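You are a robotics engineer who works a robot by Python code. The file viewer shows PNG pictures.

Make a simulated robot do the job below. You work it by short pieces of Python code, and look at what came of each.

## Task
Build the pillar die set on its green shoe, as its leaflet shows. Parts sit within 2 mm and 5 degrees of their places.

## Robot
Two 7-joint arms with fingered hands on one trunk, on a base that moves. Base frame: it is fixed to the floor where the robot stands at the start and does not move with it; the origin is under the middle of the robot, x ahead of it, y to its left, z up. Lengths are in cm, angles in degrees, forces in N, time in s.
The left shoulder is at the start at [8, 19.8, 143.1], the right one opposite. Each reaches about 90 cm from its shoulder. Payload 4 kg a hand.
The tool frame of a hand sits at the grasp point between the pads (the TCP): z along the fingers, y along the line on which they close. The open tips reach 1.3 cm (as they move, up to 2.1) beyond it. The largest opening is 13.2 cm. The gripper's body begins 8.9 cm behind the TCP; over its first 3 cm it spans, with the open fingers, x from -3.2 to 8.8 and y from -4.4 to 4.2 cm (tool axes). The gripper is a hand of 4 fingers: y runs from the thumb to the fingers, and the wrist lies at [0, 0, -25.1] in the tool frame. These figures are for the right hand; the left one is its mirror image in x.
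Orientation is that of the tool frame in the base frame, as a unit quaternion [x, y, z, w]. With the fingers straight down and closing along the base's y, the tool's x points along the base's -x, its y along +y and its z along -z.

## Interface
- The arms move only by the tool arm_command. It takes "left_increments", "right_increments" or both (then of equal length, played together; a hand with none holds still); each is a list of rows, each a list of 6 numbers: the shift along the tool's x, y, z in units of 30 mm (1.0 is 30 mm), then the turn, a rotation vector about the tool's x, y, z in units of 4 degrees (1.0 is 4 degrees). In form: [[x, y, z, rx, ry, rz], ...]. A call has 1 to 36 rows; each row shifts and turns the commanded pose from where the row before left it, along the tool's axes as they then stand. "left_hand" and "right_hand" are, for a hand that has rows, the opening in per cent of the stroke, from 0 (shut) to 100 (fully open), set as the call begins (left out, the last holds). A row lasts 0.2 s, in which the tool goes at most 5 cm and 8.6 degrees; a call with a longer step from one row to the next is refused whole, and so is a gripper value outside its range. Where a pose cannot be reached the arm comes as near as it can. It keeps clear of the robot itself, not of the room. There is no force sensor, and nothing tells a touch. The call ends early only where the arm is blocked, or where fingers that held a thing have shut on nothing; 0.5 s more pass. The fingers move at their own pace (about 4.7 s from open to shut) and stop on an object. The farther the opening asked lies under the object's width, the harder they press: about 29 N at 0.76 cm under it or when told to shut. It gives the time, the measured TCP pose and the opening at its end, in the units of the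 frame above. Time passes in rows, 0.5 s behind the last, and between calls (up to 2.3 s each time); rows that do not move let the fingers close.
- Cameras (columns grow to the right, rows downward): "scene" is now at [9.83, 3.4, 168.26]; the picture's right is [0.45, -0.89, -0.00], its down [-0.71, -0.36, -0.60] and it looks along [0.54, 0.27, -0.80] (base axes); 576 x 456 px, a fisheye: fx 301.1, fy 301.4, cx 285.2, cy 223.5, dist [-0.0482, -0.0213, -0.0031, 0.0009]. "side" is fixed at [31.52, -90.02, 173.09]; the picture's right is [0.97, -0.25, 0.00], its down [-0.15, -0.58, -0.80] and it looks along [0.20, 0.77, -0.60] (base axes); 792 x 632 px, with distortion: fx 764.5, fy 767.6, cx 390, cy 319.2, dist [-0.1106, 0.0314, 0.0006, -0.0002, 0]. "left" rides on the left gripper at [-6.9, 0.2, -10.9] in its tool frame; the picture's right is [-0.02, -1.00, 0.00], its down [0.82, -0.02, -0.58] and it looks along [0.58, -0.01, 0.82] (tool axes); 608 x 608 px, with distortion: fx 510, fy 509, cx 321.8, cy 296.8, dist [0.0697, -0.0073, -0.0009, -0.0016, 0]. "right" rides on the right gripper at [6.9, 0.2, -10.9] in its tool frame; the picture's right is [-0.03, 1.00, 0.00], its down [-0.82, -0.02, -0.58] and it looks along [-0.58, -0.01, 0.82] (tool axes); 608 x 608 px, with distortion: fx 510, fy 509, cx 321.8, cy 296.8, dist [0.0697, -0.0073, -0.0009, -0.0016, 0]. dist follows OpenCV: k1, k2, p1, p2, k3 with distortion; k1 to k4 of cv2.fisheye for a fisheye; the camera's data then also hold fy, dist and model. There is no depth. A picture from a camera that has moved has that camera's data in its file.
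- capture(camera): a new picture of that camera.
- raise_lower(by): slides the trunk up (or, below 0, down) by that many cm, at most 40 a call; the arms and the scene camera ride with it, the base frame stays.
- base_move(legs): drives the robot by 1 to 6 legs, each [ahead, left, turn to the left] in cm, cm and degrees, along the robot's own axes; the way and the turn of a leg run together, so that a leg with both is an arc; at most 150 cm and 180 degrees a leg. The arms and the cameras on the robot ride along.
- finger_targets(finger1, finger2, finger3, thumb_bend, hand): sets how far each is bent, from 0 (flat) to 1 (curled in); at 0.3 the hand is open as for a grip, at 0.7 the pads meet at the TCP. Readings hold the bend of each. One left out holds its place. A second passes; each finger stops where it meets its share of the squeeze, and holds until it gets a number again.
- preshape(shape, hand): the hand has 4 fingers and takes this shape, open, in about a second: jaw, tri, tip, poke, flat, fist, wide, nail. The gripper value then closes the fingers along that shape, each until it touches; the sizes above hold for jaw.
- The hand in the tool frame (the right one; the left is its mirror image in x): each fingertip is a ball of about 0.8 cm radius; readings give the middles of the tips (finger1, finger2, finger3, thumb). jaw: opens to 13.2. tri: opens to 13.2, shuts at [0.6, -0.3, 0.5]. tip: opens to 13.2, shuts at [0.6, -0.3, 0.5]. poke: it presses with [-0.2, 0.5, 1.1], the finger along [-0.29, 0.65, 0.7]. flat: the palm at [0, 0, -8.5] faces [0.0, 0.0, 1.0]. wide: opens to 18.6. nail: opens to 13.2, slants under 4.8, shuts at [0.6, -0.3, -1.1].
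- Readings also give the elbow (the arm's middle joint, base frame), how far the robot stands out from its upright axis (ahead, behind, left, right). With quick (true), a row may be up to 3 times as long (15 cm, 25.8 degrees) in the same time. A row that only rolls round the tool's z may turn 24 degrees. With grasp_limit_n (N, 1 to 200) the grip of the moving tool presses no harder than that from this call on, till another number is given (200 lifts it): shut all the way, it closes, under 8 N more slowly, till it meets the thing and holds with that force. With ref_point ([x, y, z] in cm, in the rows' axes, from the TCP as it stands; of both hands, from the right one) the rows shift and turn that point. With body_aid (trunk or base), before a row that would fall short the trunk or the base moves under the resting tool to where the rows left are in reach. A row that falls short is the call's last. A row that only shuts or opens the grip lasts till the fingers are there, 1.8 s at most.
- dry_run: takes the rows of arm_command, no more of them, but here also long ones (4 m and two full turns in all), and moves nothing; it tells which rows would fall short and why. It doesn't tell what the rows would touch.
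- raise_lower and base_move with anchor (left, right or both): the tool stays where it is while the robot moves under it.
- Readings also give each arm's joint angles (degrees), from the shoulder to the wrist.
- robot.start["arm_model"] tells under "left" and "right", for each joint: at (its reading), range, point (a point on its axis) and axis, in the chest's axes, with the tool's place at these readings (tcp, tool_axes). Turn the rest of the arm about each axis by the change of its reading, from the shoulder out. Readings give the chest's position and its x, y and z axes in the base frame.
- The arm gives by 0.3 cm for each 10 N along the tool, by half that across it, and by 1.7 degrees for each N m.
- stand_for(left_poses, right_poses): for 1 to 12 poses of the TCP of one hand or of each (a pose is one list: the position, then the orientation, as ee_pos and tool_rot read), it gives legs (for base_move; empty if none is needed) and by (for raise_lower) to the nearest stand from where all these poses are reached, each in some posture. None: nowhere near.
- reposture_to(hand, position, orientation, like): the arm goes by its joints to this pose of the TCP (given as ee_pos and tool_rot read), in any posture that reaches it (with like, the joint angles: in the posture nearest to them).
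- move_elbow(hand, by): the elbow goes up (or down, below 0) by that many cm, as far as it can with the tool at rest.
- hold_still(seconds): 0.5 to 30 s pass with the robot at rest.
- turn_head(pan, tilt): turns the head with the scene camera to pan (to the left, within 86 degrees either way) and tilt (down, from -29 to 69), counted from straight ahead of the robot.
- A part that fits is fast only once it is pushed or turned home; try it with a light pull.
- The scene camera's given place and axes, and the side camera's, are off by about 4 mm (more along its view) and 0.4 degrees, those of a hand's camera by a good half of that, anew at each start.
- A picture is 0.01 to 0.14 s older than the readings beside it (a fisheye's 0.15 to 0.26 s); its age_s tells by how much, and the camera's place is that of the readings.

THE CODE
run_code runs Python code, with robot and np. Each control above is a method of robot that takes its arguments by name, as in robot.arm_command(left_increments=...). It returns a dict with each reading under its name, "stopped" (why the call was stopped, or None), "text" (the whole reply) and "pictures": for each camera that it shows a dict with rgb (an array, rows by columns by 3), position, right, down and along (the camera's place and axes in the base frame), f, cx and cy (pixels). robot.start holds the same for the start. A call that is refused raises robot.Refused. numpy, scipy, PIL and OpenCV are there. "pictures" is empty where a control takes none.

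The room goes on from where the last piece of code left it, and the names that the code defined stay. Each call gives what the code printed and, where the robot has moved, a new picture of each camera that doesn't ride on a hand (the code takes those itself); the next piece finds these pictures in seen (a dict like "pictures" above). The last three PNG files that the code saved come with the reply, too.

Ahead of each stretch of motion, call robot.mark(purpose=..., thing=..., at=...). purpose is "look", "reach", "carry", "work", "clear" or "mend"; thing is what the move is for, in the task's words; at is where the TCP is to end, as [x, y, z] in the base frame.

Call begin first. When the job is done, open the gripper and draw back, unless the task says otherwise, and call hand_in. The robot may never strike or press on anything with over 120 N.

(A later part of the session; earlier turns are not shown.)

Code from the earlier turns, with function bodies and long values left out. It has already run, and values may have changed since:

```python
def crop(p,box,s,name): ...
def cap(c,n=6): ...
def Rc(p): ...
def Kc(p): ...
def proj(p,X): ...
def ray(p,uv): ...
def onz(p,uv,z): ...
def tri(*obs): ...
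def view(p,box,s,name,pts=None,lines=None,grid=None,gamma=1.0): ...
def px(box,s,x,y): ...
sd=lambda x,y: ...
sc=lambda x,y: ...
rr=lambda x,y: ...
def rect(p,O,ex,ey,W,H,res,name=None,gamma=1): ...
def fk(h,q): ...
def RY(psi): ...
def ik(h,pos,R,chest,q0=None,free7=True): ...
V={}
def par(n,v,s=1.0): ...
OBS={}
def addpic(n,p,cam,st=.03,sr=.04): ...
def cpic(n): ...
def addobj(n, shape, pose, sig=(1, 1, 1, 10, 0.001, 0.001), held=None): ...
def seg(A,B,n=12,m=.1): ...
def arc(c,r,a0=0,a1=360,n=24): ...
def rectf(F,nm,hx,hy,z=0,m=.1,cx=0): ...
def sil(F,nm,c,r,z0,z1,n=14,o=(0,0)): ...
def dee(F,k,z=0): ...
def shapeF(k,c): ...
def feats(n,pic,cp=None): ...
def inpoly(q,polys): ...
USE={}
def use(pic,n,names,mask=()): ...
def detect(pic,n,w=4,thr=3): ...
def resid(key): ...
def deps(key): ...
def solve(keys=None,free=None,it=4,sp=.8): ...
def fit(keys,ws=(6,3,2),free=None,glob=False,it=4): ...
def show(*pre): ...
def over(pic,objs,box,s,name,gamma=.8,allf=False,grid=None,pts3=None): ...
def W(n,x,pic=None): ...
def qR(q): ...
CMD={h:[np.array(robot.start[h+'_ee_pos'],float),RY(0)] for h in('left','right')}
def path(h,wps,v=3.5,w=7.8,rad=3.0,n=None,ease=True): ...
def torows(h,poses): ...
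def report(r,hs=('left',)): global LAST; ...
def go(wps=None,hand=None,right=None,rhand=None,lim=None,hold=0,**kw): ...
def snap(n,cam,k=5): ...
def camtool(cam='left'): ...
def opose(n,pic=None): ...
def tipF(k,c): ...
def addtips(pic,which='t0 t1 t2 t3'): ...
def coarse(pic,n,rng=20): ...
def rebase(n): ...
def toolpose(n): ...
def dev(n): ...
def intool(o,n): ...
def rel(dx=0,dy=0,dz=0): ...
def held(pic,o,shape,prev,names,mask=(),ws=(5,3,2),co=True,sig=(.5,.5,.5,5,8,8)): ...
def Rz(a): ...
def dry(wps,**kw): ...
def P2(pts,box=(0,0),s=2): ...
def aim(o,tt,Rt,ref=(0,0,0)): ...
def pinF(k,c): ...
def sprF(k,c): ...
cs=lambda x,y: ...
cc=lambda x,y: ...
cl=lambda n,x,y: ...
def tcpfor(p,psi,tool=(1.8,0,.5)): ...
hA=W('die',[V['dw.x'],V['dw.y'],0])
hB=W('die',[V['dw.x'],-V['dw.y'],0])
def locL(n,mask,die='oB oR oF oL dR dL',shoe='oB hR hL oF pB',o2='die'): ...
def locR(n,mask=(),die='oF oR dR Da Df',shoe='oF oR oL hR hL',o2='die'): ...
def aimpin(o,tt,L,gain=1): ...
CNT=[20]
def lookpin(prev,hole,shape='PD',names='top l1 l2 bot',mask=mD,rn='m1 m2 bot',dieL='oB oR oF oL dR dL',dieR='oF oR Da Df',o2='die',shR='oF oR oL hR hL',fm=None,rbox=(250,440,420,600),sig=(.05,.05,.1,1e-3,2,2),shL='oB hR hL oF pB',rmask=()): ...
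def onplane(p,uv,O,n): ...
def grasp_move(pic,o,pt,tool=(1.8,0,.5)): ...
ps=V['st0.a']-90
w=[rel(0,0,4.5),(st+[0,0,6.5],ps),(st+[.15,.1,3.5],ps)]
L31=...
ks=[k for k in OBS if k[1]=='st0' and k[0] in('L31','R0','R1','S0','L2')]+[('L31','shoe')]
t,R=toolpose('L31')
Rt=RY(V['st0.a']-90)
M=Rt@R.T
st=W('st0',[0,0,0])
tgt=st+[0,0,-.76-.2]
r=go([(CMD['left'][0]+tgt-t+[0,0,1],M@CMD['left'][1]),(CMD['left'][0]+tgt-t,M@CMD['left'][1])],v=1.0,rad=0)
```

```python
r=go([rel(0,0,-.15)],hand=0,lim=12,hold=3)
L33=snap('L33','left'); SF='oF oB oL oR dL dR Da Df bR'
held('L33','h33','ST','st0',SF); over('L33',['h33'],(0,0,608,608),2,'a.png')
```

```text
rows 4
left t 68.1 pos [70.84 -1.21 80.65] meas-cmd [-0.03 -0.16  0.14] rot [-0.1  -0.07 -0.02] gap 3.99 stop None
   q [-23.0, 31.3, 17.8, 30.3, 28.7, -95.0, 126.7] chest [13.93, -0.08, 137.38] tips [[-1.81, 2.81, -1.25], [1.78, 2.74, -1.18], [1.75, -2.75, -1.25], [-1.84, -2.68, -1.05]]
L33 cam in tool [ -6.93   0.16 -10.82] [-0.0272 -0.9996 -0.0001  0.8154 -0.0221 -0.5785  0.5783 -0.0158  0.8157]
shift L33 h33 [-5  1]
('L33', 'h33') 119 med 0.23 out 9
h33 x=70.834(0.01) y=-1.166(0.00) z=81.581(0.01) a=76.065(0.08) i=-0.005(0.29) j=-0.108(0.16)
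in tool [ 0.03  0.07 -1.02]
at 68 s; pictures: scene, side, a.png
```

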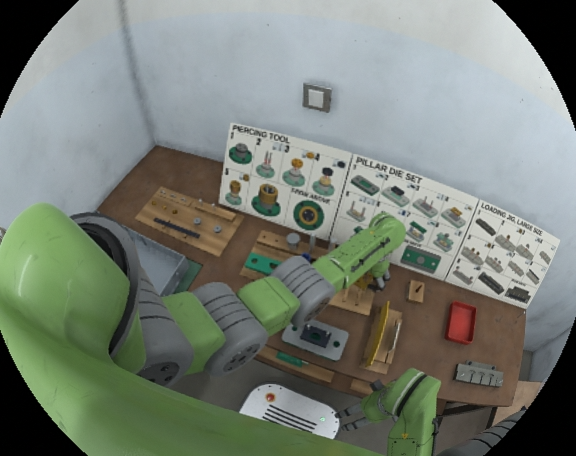

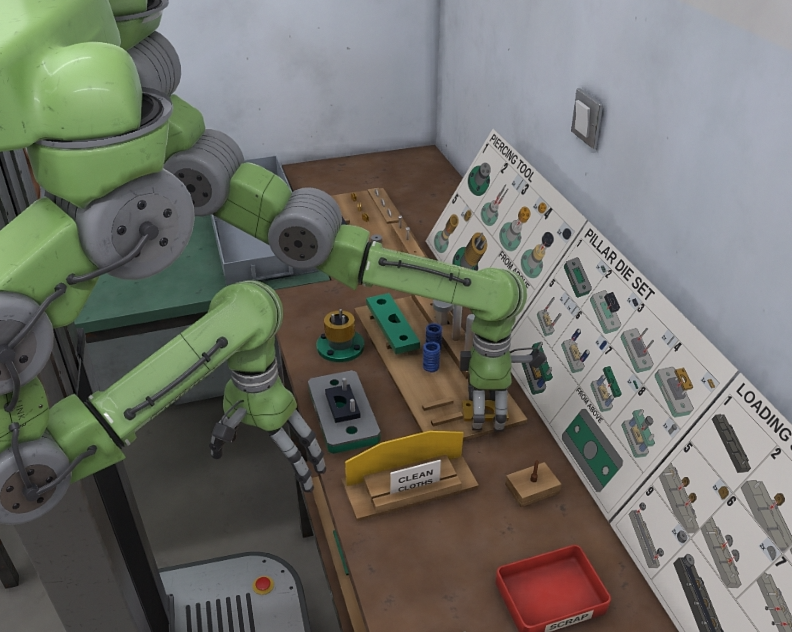

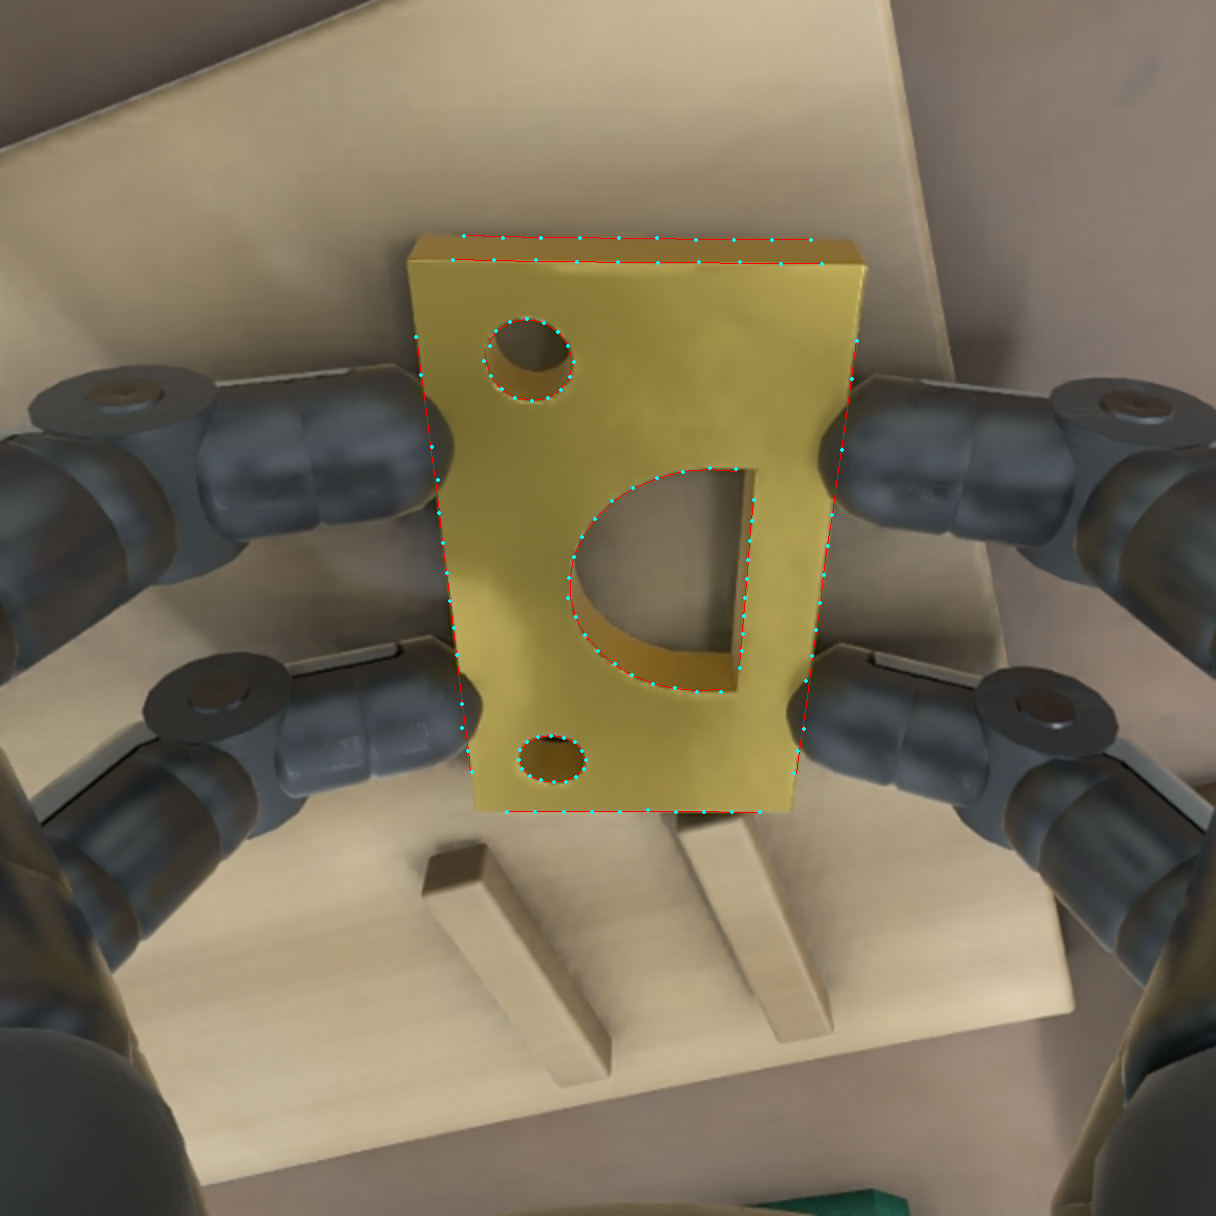

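```python
dc=W('die',[0,0,0]); robot.mark(purpose='carry',thing='stripper plate',at=list(np.round(dc,1)))
r=go([rel(0,0,1.3)],v=.35)
L34=snap('L34','left'); mS=[P2([(0,350),(465,350),(465,520),(0,520)]),P2([(0,630),(490,630),(490,770),(0,770)]),P2([(810,365),(1216,365),(1216,530),(810,530)]),P2([(780,635),(1216,635),(1216,775),(780,775)])]
held('L34','h34','ST','h33',SF,mS); over('L34',['h34'],(0,0,608,608),2,'a.png')
```

```text
rows 4
left t 69.3 pos [70.8  -1.08 81.88] meas-cmd [-0.07 -0.03  0.07] rot [-0.09  0.05 -0.02] gap 3.92 stop None
   q [-23.0, 28.8, 21.4, 32.0, 30.2, -98.6, 128.2] chest [14.09, -0.05, 137.56] tips [[-1.81, 2.81, -1.25], [1.86, 2.74, -1.09], [1.83, -2.66, -1.09], [-1.84, -2.68, -1.05]]
L34 cam in tool [ -6.84   0.18 -10.88] [-0.0282 -0.9996  0.0003  0.8167 -0.0232 -0.5767  0.5764 -0.016   0.817 ]
shift L34 h34 [ 0 -1]
('L34', 'h34') 101 med 0.19 out 4
h34 x=70.735(0.01) y=-1.005(0.00) z=82.807(0.02) a=76.175(0.10) i=0.338(0.32) j=-0.519(0.18)
in tool [ 0.03  0.06 -0.98]
at 69 s; pictures: scene, side, a.png
```

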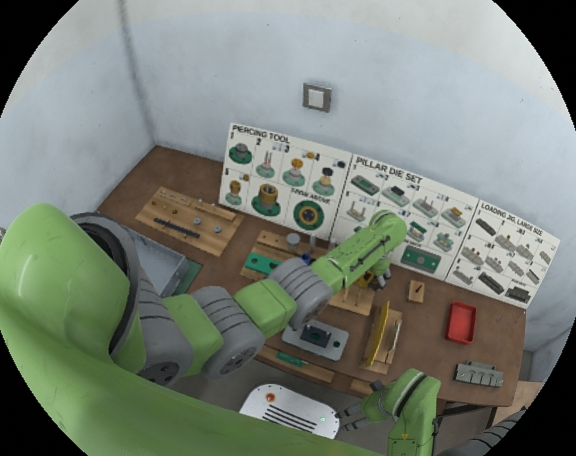

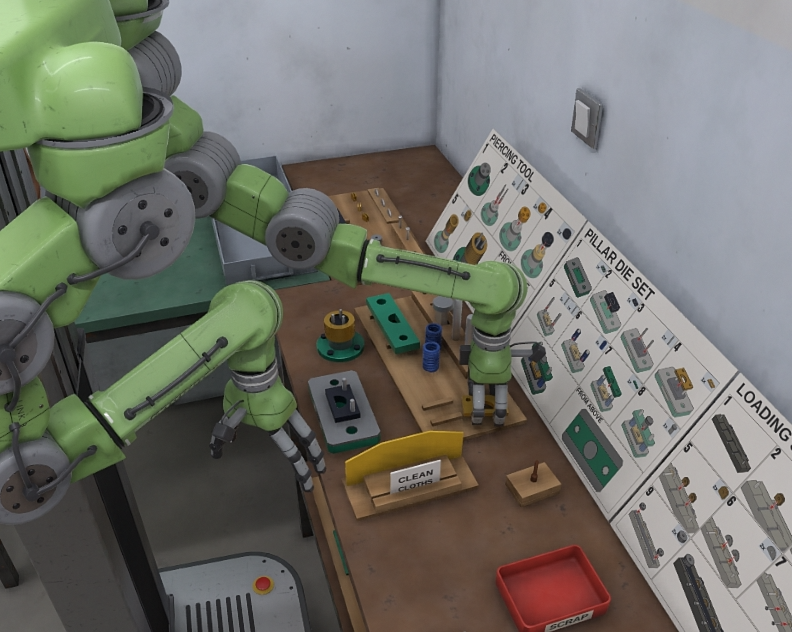

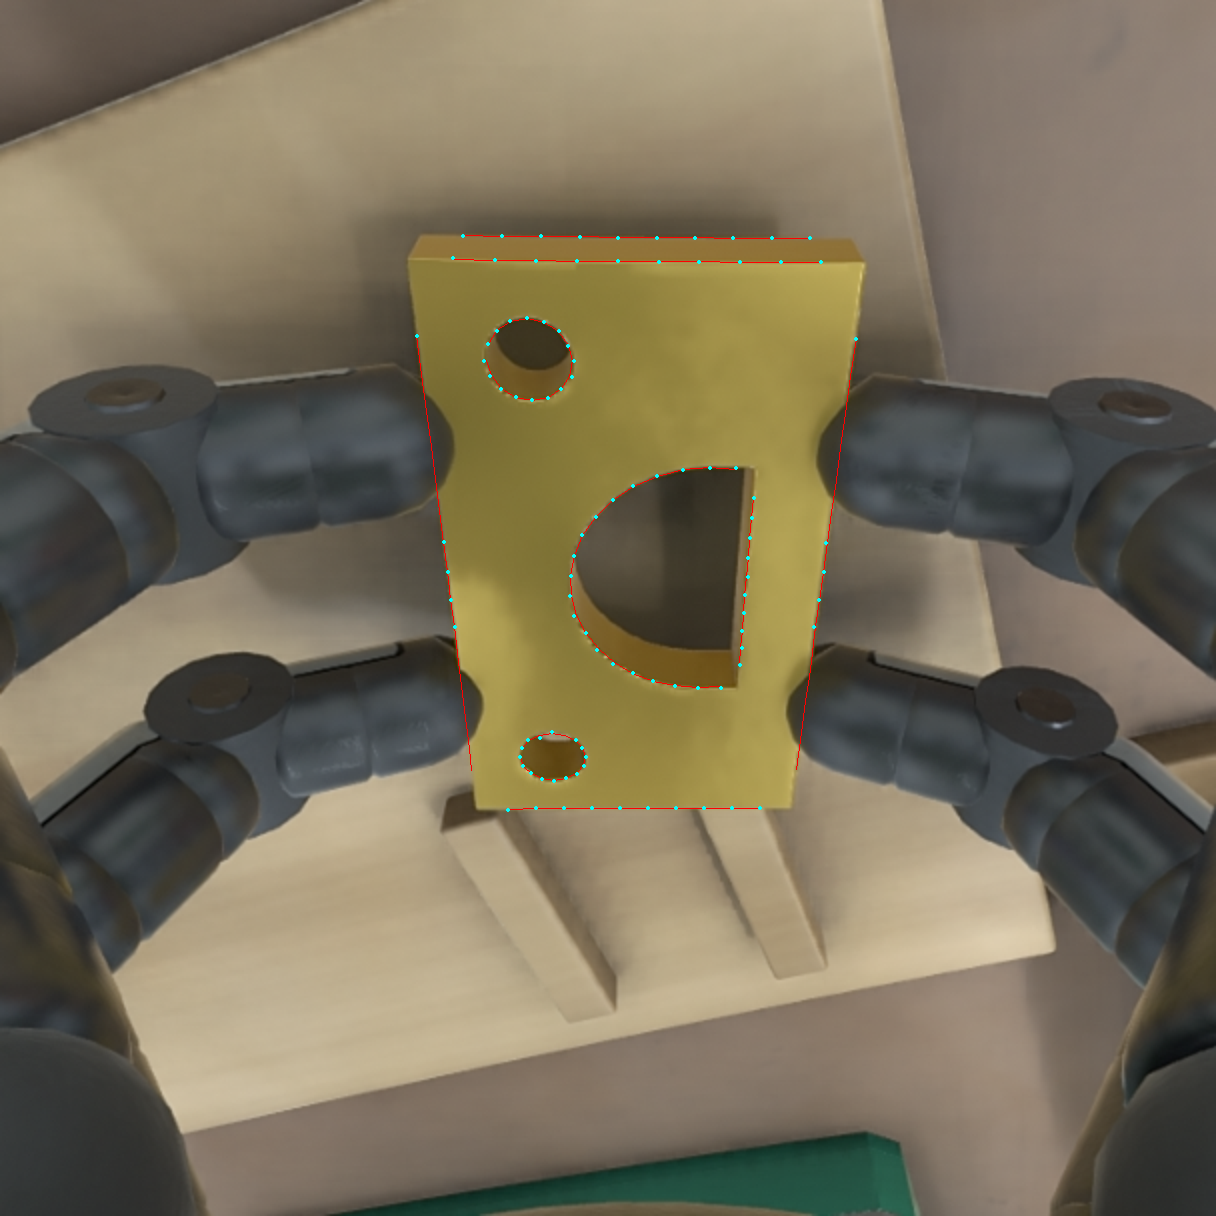

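```python
DA=V['die.a']
e=aim('h34',[dc[0],dc[1]+.08,86.8],Rz(DA))
w=[(CMD['left'][0]+[-2.5,.5,2.5],-21),(e[0]+[4,-1,.9],Rz(9)@e[1]),e]
def lookplate(prev,shape,names,mask,rn,rmask=(),locl=None,shR='oF oR hR',dieR='',o2='die',rbox=(200,380,480,608),gl=True):
    CNT[0]+=1; n=CNT[0]; l,r_,o=f'L{n}',f'R{n}',f'h{n}'
    snap(l,'left'); snap(r_,'right')
    kl=locL(l,*locl); kr=locR(r_,rmask,dieR,shR,o2)
    held(l,o,shape,prev,names,mask,co=False,ws=(4,2))
    if rn: use(r_,o,rn,rmask); fit(kl+[(l,o),(r_,o)],(3,2),[o,l])
    show(o); dev(l)
    over(l,[o,'shoe'],(0,0,608,608),2,'a.png'); over(r_,['shoe',o],rbox,4,'b.png'); return o
CNT[0]=34
mN=[P2([(0,350),(400,350),(400,225),(875,225),(875,365),(1216,365),(1216,1216),(0,1216)])]
if dry(w,v=1.8,w=6):
    r=go(w,v=1.8,w=6)
    o=lookplate('h34','ST',SF,mS,'',locl=(mN,'','oF oB oR hR'))
```

```text
rows 17
left t 73.6 pos [47.06  5.29 85.82] meas-cmd [-0.08 -0.1   0.02] rot [0.35 0.41 0.25] gap 3.92 stop None
   q [-29.8, -31.7, 46.1, 88.1, 47.1, -130.2, 78.6] chest [13.84, -0.01, 137.6] tips [[-1.81, 2.81, -1.25], [1.86, 2.74, -1.09], [1.83, -2.66, -1.09], [-1.84, -2.68, -1.05]]
L35 cam in tool [ -6.85   0.04 -10.88] [-0.0275 -0.9996 -0.0012  0.8168 -0.0217 -0.5765  0.5762 -0.0169  0.8171]
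R35 cam in tool [  6.87   0.28 -10.98] [-0.0269  0.9996  0.0025 -0.8159 -0.0205 -0.5778 -0.5775 -0.0176  0.8162]
('L35', 'shoe') 16 med 0.15 out 0
('R35', 'shoe') 50 med 0.10 out 0
('L35', 'h35') 101 med 0.17 out 2
h35 x=46.957(0.00) y=5.237(0.01) z=86.765(0.01) a=2.724(0.09) i=0.506(0.16) j=0.795(0.32)
in tool [ 0.03  0.06 -0.99]
h35 x=46.957(0.00) y=5.237(0.01) z=86.765(0.01) a=2.724(0.09) i=0.506(0.16) j=0.795(0.32)
L35 true-cmd [-0.26 -0.18 -0.02] [0.25 0.37 0.44]
at 74 s; pictures: scene, side, a.png, b.png
```

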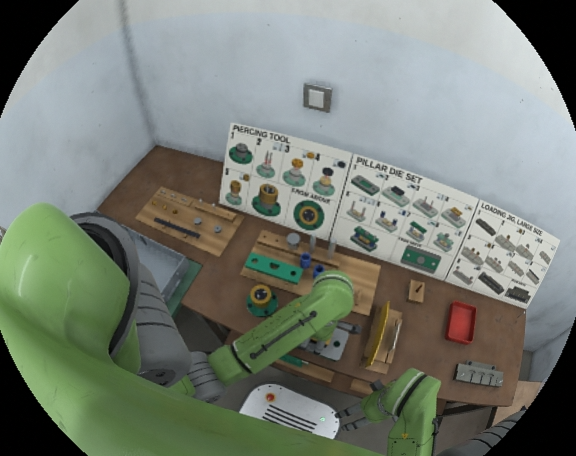

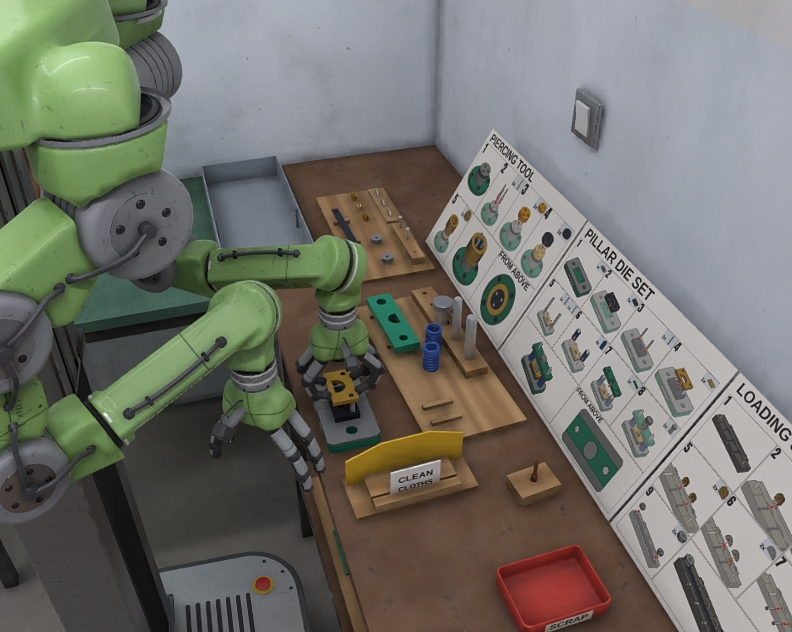

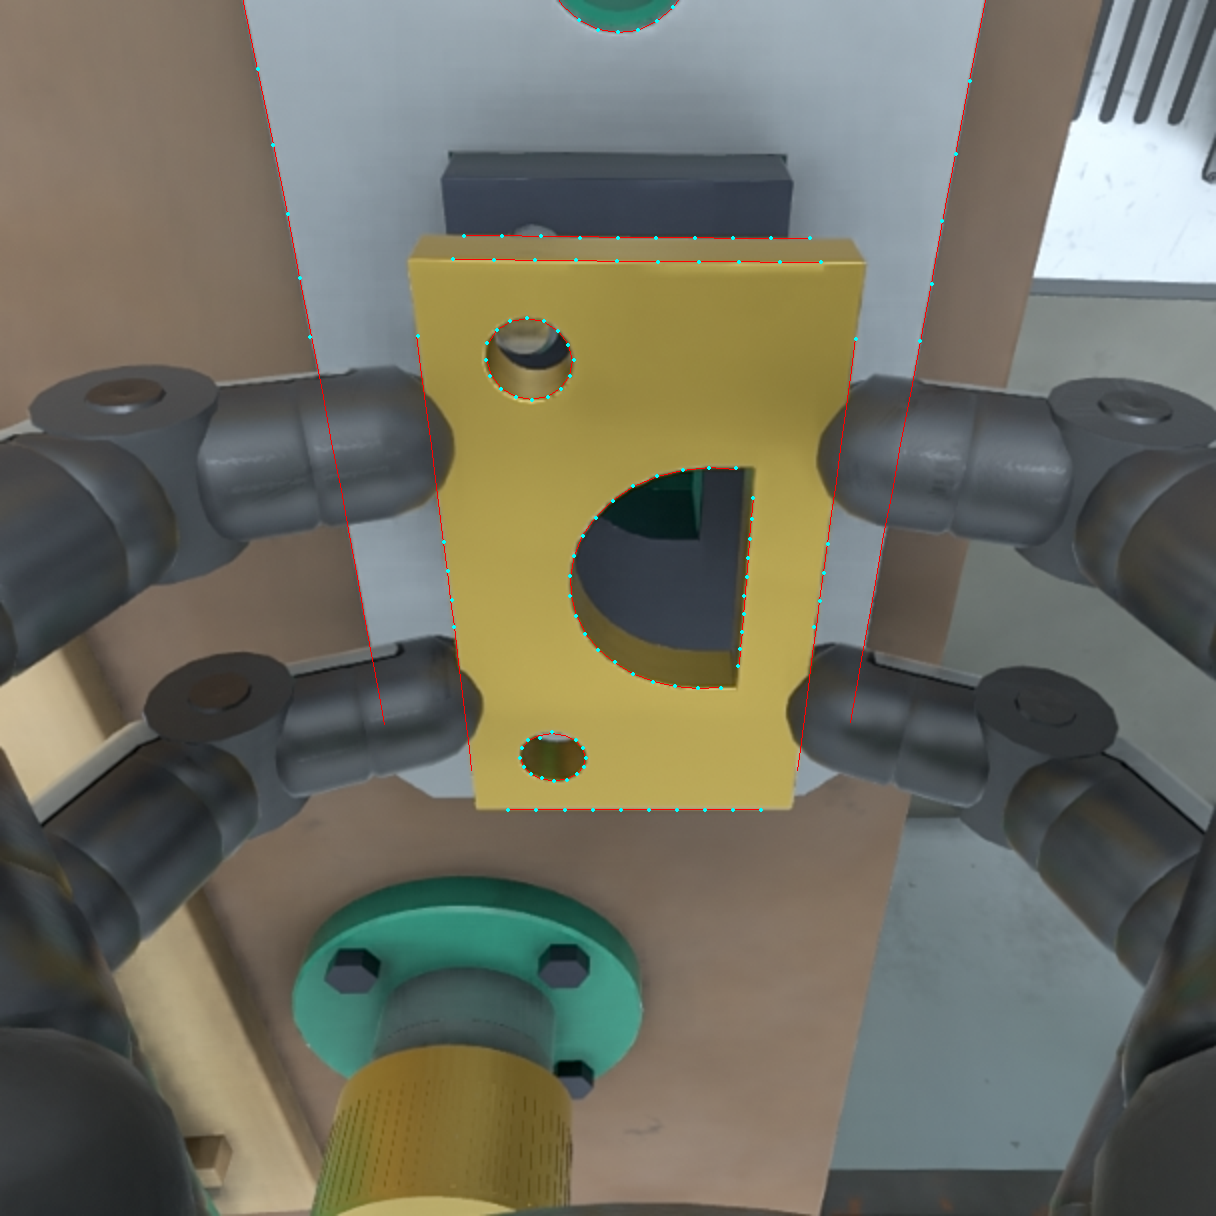

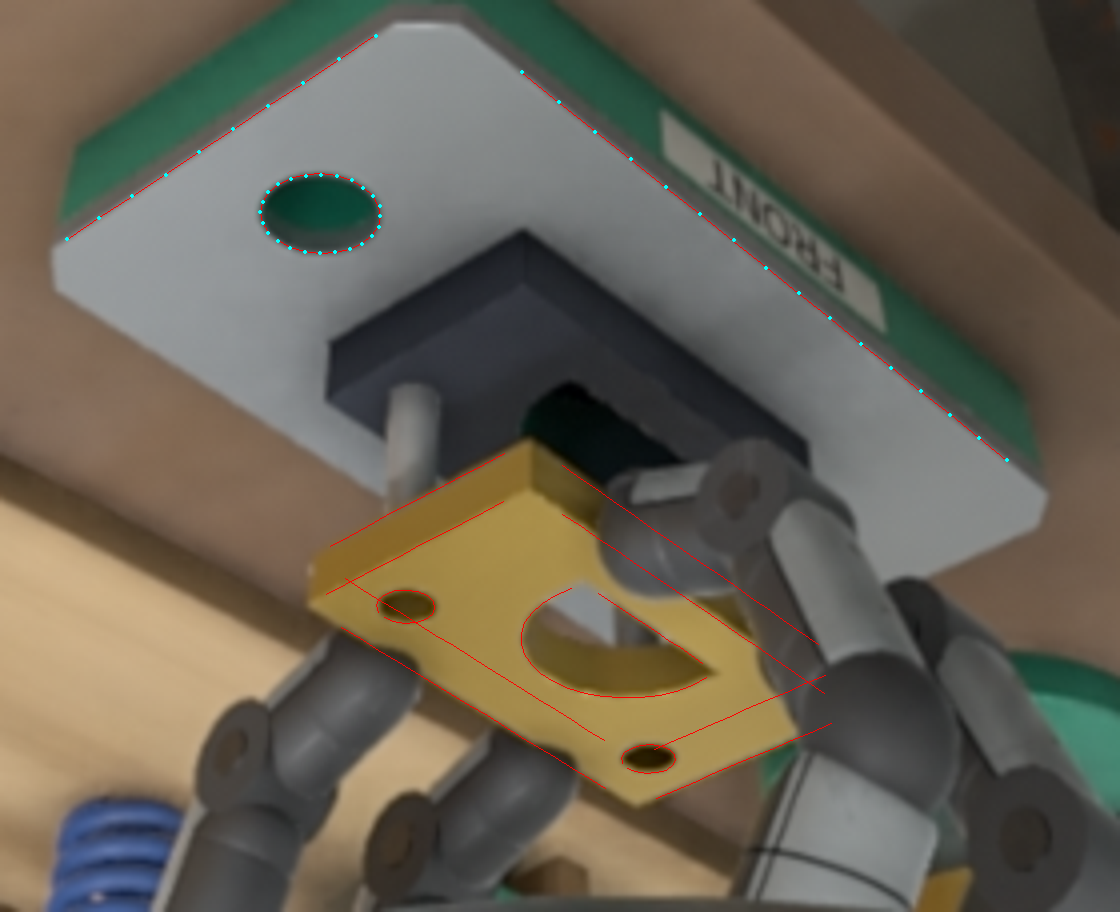

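```python
r=go([aim(o,[dc[0]-.02,dc[1]-.02,86.28],Rz(DA))],v=.3)
kwS=dict(shape='ST',names=SF,mask=mS,rn='oR bR dL dR Da',locl=(mN,'oR','oF oB pR hR'))
o=lookplate(o,**kwS); print(W(o,[V['dw.x'],V['dw.y'],-.76])-hA,W(o,[V['dw.x'],-V['dw.y'],-.76])-hB)
```

```text
rows 2
left t 74.5 pos [47.19  5.45 85.34] meas-cmd [-0.14 -0.13  0.02] rot [ 0.14 -0.02  0.13] gap 3.92 stop None
   q [-29.3, -31.8, 44.4, 89.4, 45.2, -127.2, 75.5] chest [13.85, -0.01, 137.6] tips [[-1.81, 2.81, -1.25], [1.86, 2.74, -1.09], [1.83, -2.66, -1.09], [-1.84, -2.68, -1.05]]
L36 cam in tool [ -6.85   0.28 -10.91] [-0.0249 -0.9997  0.0013  0.8177 -0.0211 -0.5752  0.5751 -0.0133  0.818 ]
R36 cam in tool [  6.88   0.27 -10.98] [-0.027   0.9996  0.0024 -0.816  -0.0206 -0.5777 -0.5775 -0.0175  0.8162]
('L36', 'shoe') 25 med 0.20 out 5
('L36', 'die') 10 med 0.39 out 0
('R36', 'shoe') 50 med 0.10 out 0
('L36', 'h36') 102 med 0.29 out 11
h36 x=47.192(0.00) y=5.469(0.01) z=86.315(0.02) a=2.175(0.10) i=0.028(0.18) j=-0.532(0.37)
in tool [ 0.03  0.06 -0.99]
('L36', 'shoe') 23 med 0.45 out 3
('L36', 'die') 10 med 0.39 out 0
('L36', 'h36') 102 med 0.27 out 6
('R36', 'h36') 72 med 0.24 out 0
h36 x=47.203(0.01) y=5.479(0.01) z=86.263(0.01) a=2.154(0.12) i=0.007(0.13) j=-0.498(0.32)
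L36 true-cmd [-0.18 -0.14 -0.03] [-0.04 -0.12  0.17]
[0.07 0.03 2.43] [0.05 0.03 2.43]
at 74 s; pictures: scene, side, a.png, b.png
```

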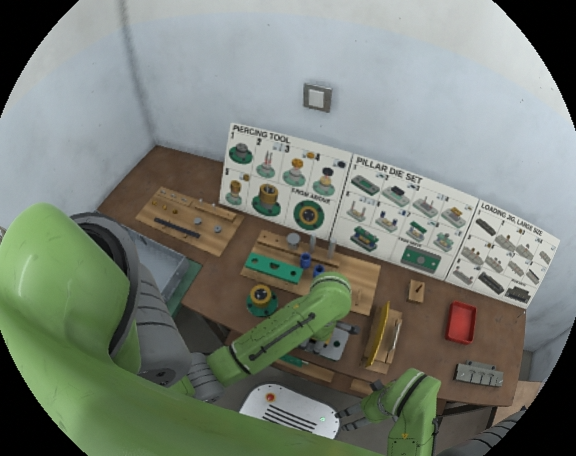

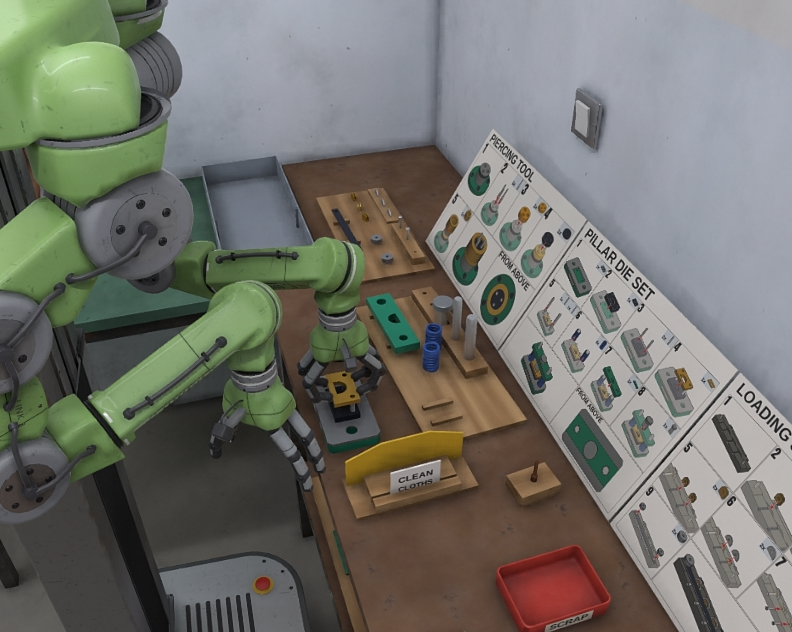

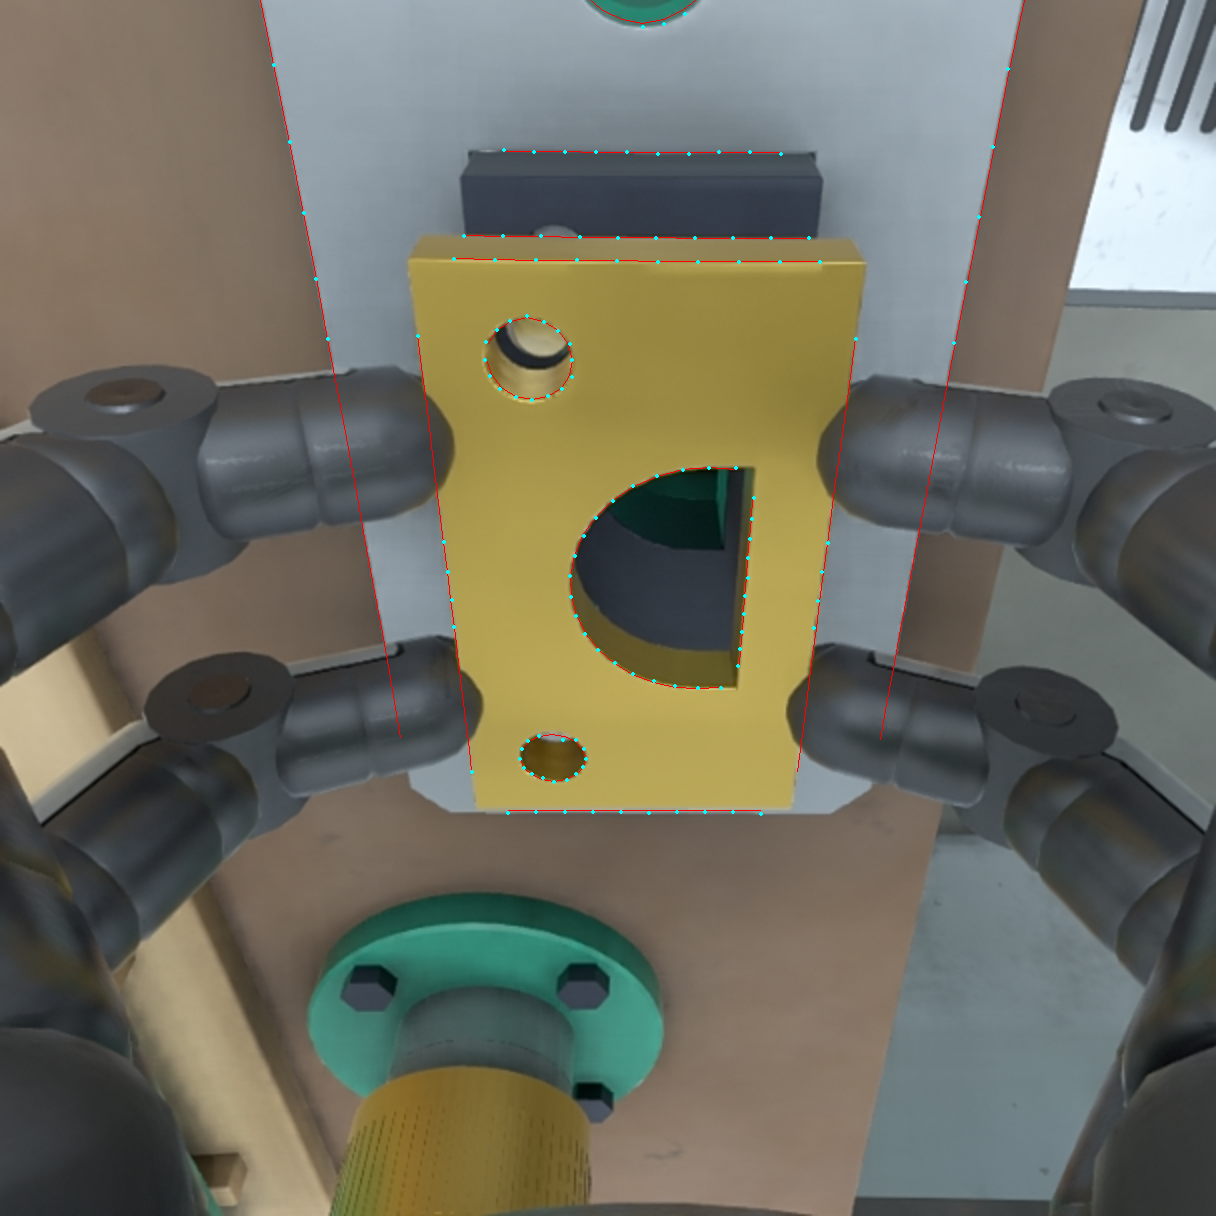

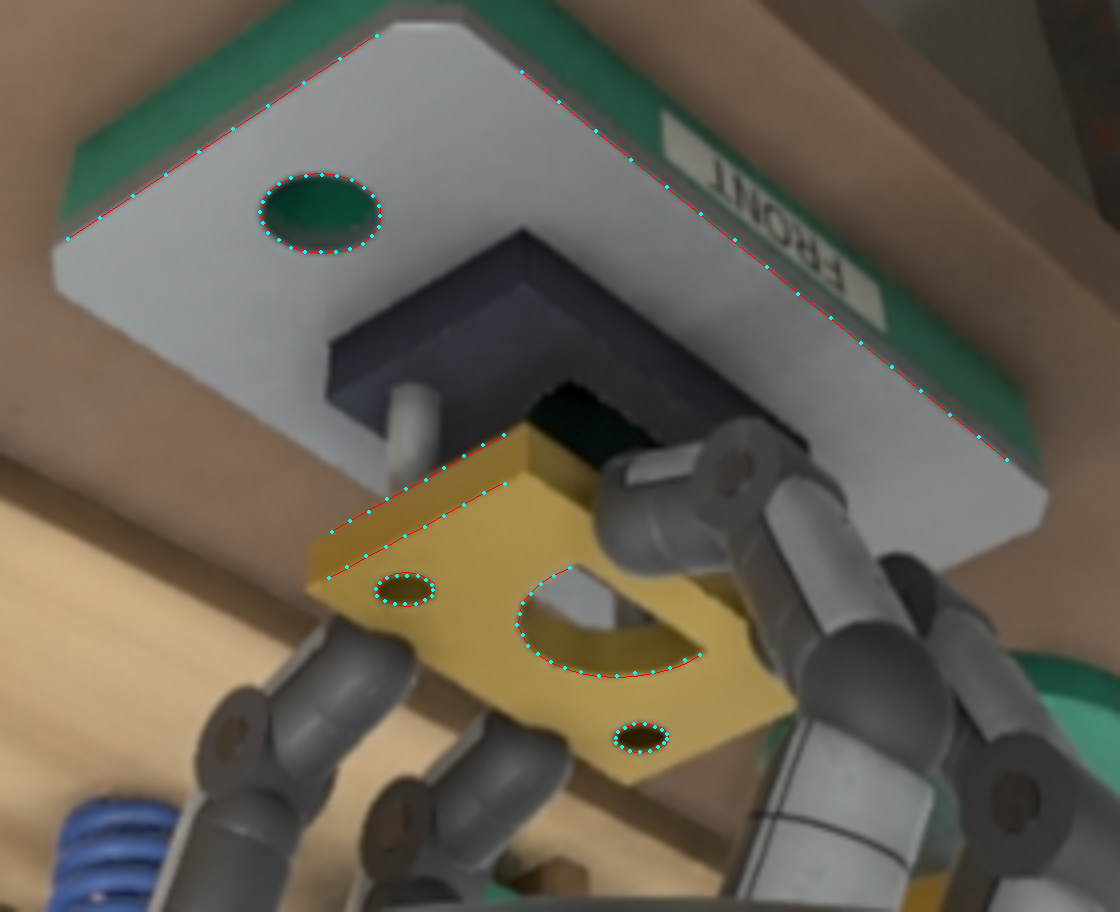

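```python
r=go([rel(-.06,-.02,-.05),rel(-.06,-.02,-1.0)],v=.22,rad=0)
kwS['names']='oF oB oR Da Df bR'; kwS['rn']='oR bR Da'
o=lookplate(o,**kwS)
```

```text
rows 7
left t 75.9 pos [47.2   5.39 84.44] meas-cmd [-0.07 -0.17  0.12] rot [ 0.14 -0.02  0.13] gap 3.92 stop None
   q [-29.4, -31.2, 43.0, 88.8, 43.8, -124.9, 74.3] chest [13.84, -0.01, 137.6] tips [[-1.81, 2.81, -1.25], [1.86, 2.74, -1.09], [1.83, -2.66, -1.09], [-1.84, -2.68, -1.05]]
L37 cam in tool [ -6.82   0.13 -10.85] [-0.0248 -0.9997 -0.0006  0.8179 -0.02   -0.575   0.5748 -0.0147  0.8182]
R37 cam in tool [  6.87   0.26 -10.98] [-0.027   0.9996  0.0024 -0.816  -0.0206 -0.5777 -0.5775 -0.0176  0.8162]
('L37', 'shoe') 25 med 0.54 out 7
('L37', 'die') 10 med 1.09 out 6
('R37', 'shoe') 50 med 0.10 out 0
('L37', 'h37') 61 med 0.19 out 0
h37 x=47.126(0.00) y=5.426(0.01) z=85.333(0.02) a=2.022(0.17) i=-0.140(0.30) j=-1.156(0.64)
in tool [ 0.04  0.06 -0.98]
('L37', 'shoe') 25 med 0.73 out 7
('L37', 'die') 10 med 0.83 out 3
('L37', 'h37') 61 med 0.23 out 0
('R37', 'h37') 39 med 0.24 out 0
h37 x=47.126(0.01) y=5.434(0.01) z=85.289(0.01) a=2.028(0.19) i=-0.054(0.22) j=-0.975(0.51)
L37 true-cmd [-0.19 -0.17  0.01] [-0.03 -0.08  0.19]
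at 76 s; pictures: scene, side, a.png, b.png
```

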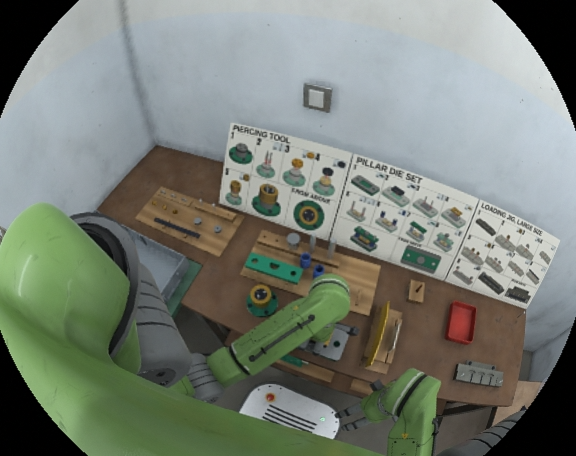

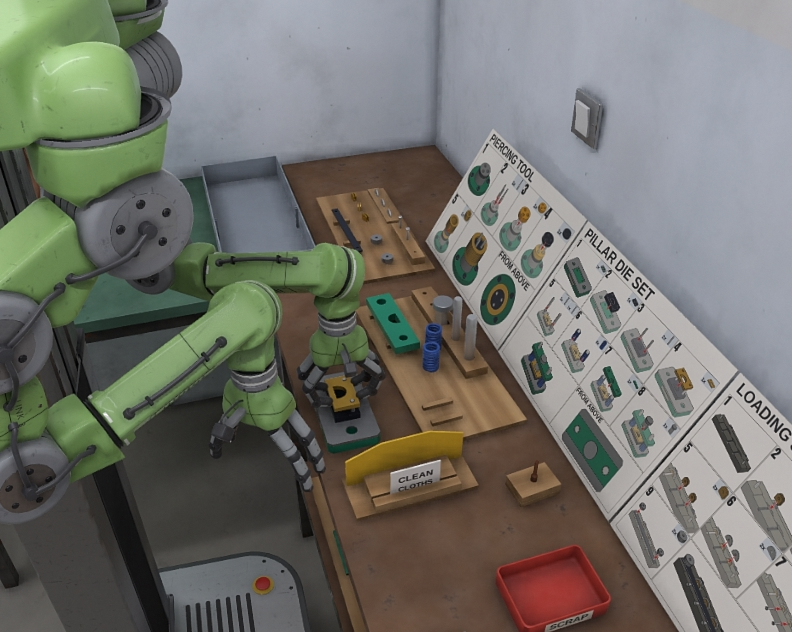

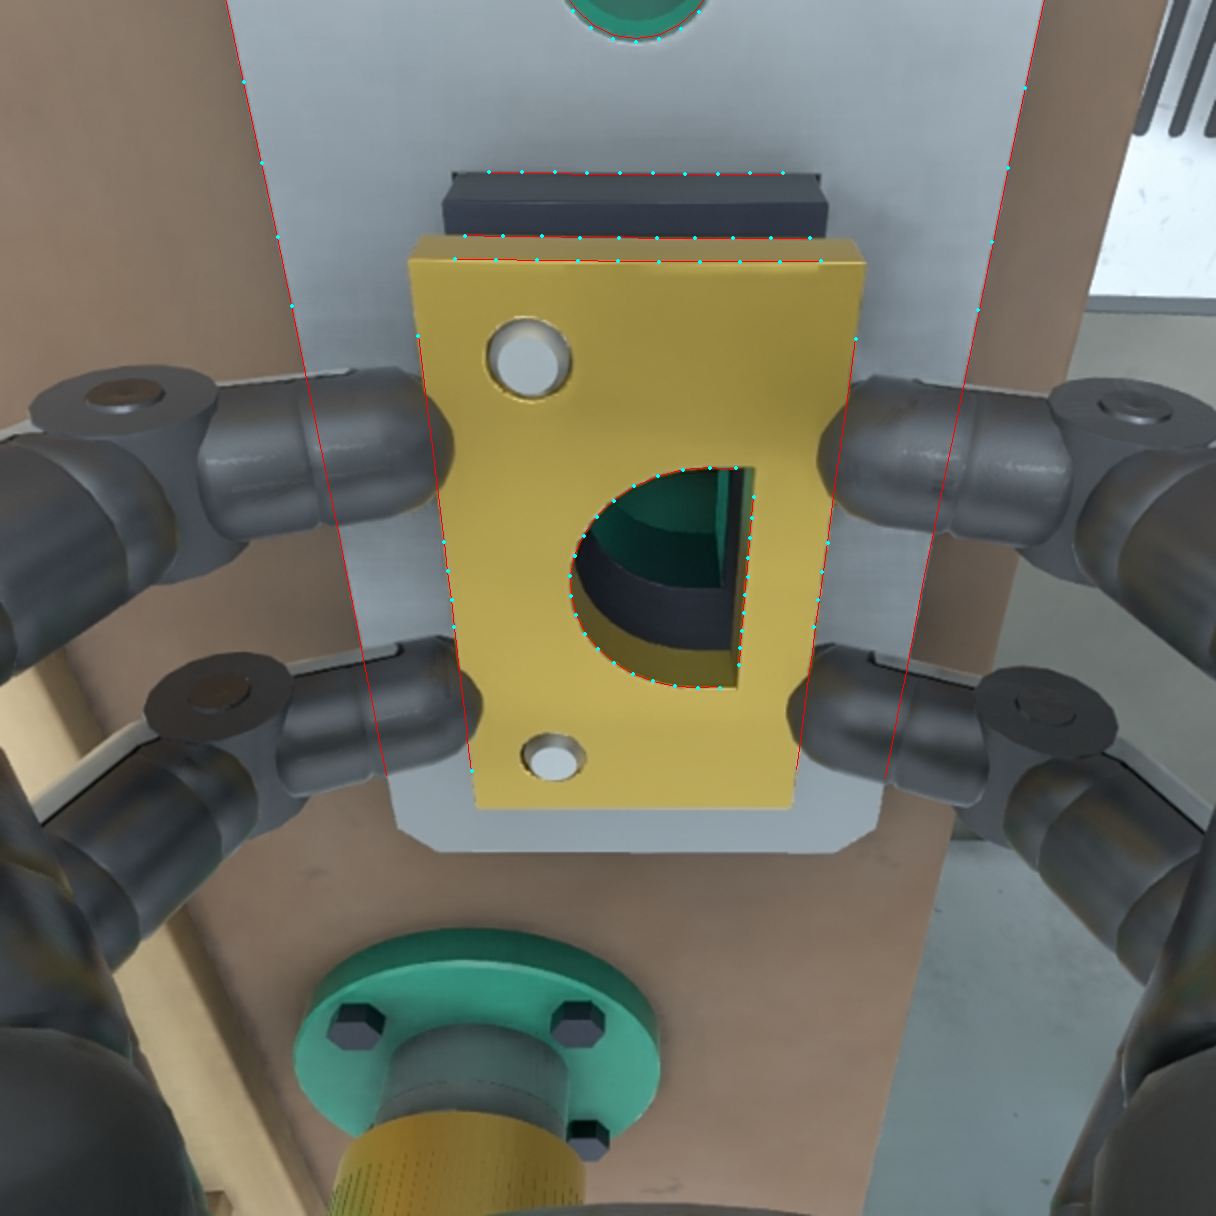

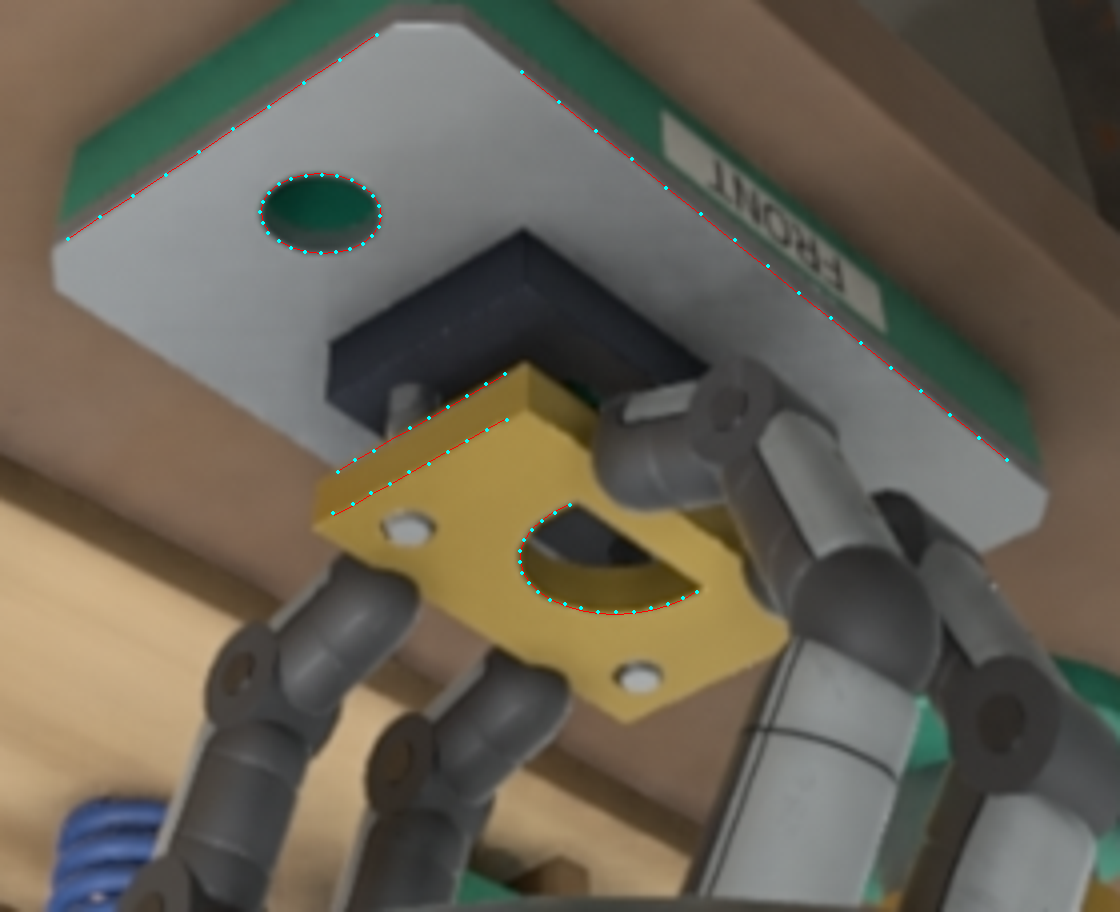

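```python
r=go([rel(.02,0,-1.45)],v=.4)
robot.mark(purpose='clear',thing='stripper plate',at=list(np.round(CMD['left'][0]+[0,0,6],1)))
r=go([],hand=40)
snap('L38','left'); snap('R38','right'); CNT[0]=38
locR('R38',(),'','oF oR hR'); locL('L38',mN,'','oF oB hR')
addobj('str','ST',[dc[0],dc[1],83.85,DA],sig=(.3,.3,.3,2,2,2)); use('L38','str','oF oB oR Da Df'); use('R38','str','oR Da Df')
fit([('L38','str'),('R38','str'),('L38','shoe')],(4,2),['str','L38']); show('str')
over('L38',['str','shoe'],(0,0,608,608),2,'a.png'); over('R38',['str'],(200,380,480,608),4,'b.png')
# pillars from earlier pictures
par('PB.r',.95,.03); par('PS.r',.8,.03); par('PB.L',11,.3); par('PS.L',11,.3); par('PB.rt',.8,.1); par('PS.rt',.66,.1)
addobj('pB','PB',[72.36,11.8,91.8,0],sig=(.3,.3,.3,1e-3,1,1)); addobj('pS','PS',[71.65,17.9,91.8,0],sig=(.3,.3,.3,1e-3,1,1))
use('L2','pB','top s1 s2'); use('R1','pB','top s1 s2'); use('S0','pB','s1 s2 top'); use('L8','pB','s2'); use('L3','pB','s1 s2')
use('L2','pS','s1 s2'); use('S0','pS','s1 s2 top'); use('L8','pS','s1 s2'); use('L3','pS','s1 s2')
fit([k for k in USE if k[1] in('pB','pS')],(5,3,2),['pB','pS','PB','PS']); show('pB','pS','PB','PS')
over('L2',['pB','pS'],(100,290,400,608),3.5,'c.png')
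```

```text
rows 4
left t 77.0 pos [47.14  5.4  82.91] meas-cmd [-0.15 -0.16  0.04] rot [0.06 0.06 0.13] gap 3.93 stop None
   q [-29.3, -30.2, 40.8, 87.9, 41.8, -121.5, 72.2] chest [13.84, -0.01, 137.6] tips [[-1.81, 2.81, -1.25], [1.86, 2.74, -1.09], [1.83, -2.66, -1.09], [-1.84, -2.68, -1.05]]
rows 1
left t 78.5 pos [47.14  5.4  82.91] meas-cmd [-0.15 -0.16  0.04] rot [0.06 0.06 0.13] gap 5.25 stop None
   q [-29.4, -30.2, 40.8, 87.8, 41.8, -121.5, 72.2] chest [13.83, -0.01, 137.6] tips [[-1.79, 3.44, -0.72], [1.73, 3.4, -0.76], [1.8, -3.5, -0.89], [-1.85, -3.39, -0.75]]
L38 cam in tool [ -6.83   0.03 -11.04] [-0.0242 -0.9997 -0.0009  0.8166 -0.0193 -0.5769  0.5767 -0.0147  0.8168]
R38 cam in tool [  6.87   0.26 -10.98] [-0.0269  0.9996  0.0025 -0.8159 -0.0205 -0.5779 -0.5776 -0.0176  0.8161]
('R38', 'shoe') 50 med 0.13 out 4
('L38', 'shoe') 19 med 0.12 out 1
('L38', 'str') 72 med 0.17 out 0
('R38', 'str') 40 med 0.27 out 0
('L38', 'shoe') 19 med 0.17 out 0
str x=47.131(0.01) y=5.406(0.01) z=83.903(0.01) a=2.119(0.13) i=-0.134(0.23) j=0.240(0.43)
('L2', 'pB') 48 med 0.20 out 1
('R1', 'pB') 29 med 0.34 out 5
('S0', 'pB') 46 med 0.26 out 4
('L8', 'pB') 14 med 0.16 out 0
('L3', 'pB') 11 med 0.11 out 2
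('L2', 'pS') 25 med 0.18 out 0
('S0', 'pS') 47 med 0.16 out 2
('L8', 'pS') 22 med 0.14 out 0
('L3', 'pS') 4 med 0.07 out 0
pB x=72.296(0.03) y=11.666(0.04) z=91.818(0.02) a=0.000(0.00) i=0.025(0.35) j=0.073(0.26)
pS x=71.739(0.06) y=17.782(0.13) z=91.697(0.11) a=0.000(0.00) i=0.002(0.81) j=0.126(0.38)
PB r=0.960(0.00) rt=0.806(0.01) rb=0.760(0.10) L=11.000(0.30) v=8.200(0.00)
PS r=0.811(0.01) rt=0.660(0.04) rb=0.600(0.10) L=11.000(0.30) v=8.200(0.00)
at 78 s; pictures: scene, side, a.png, b.png, c.png
```

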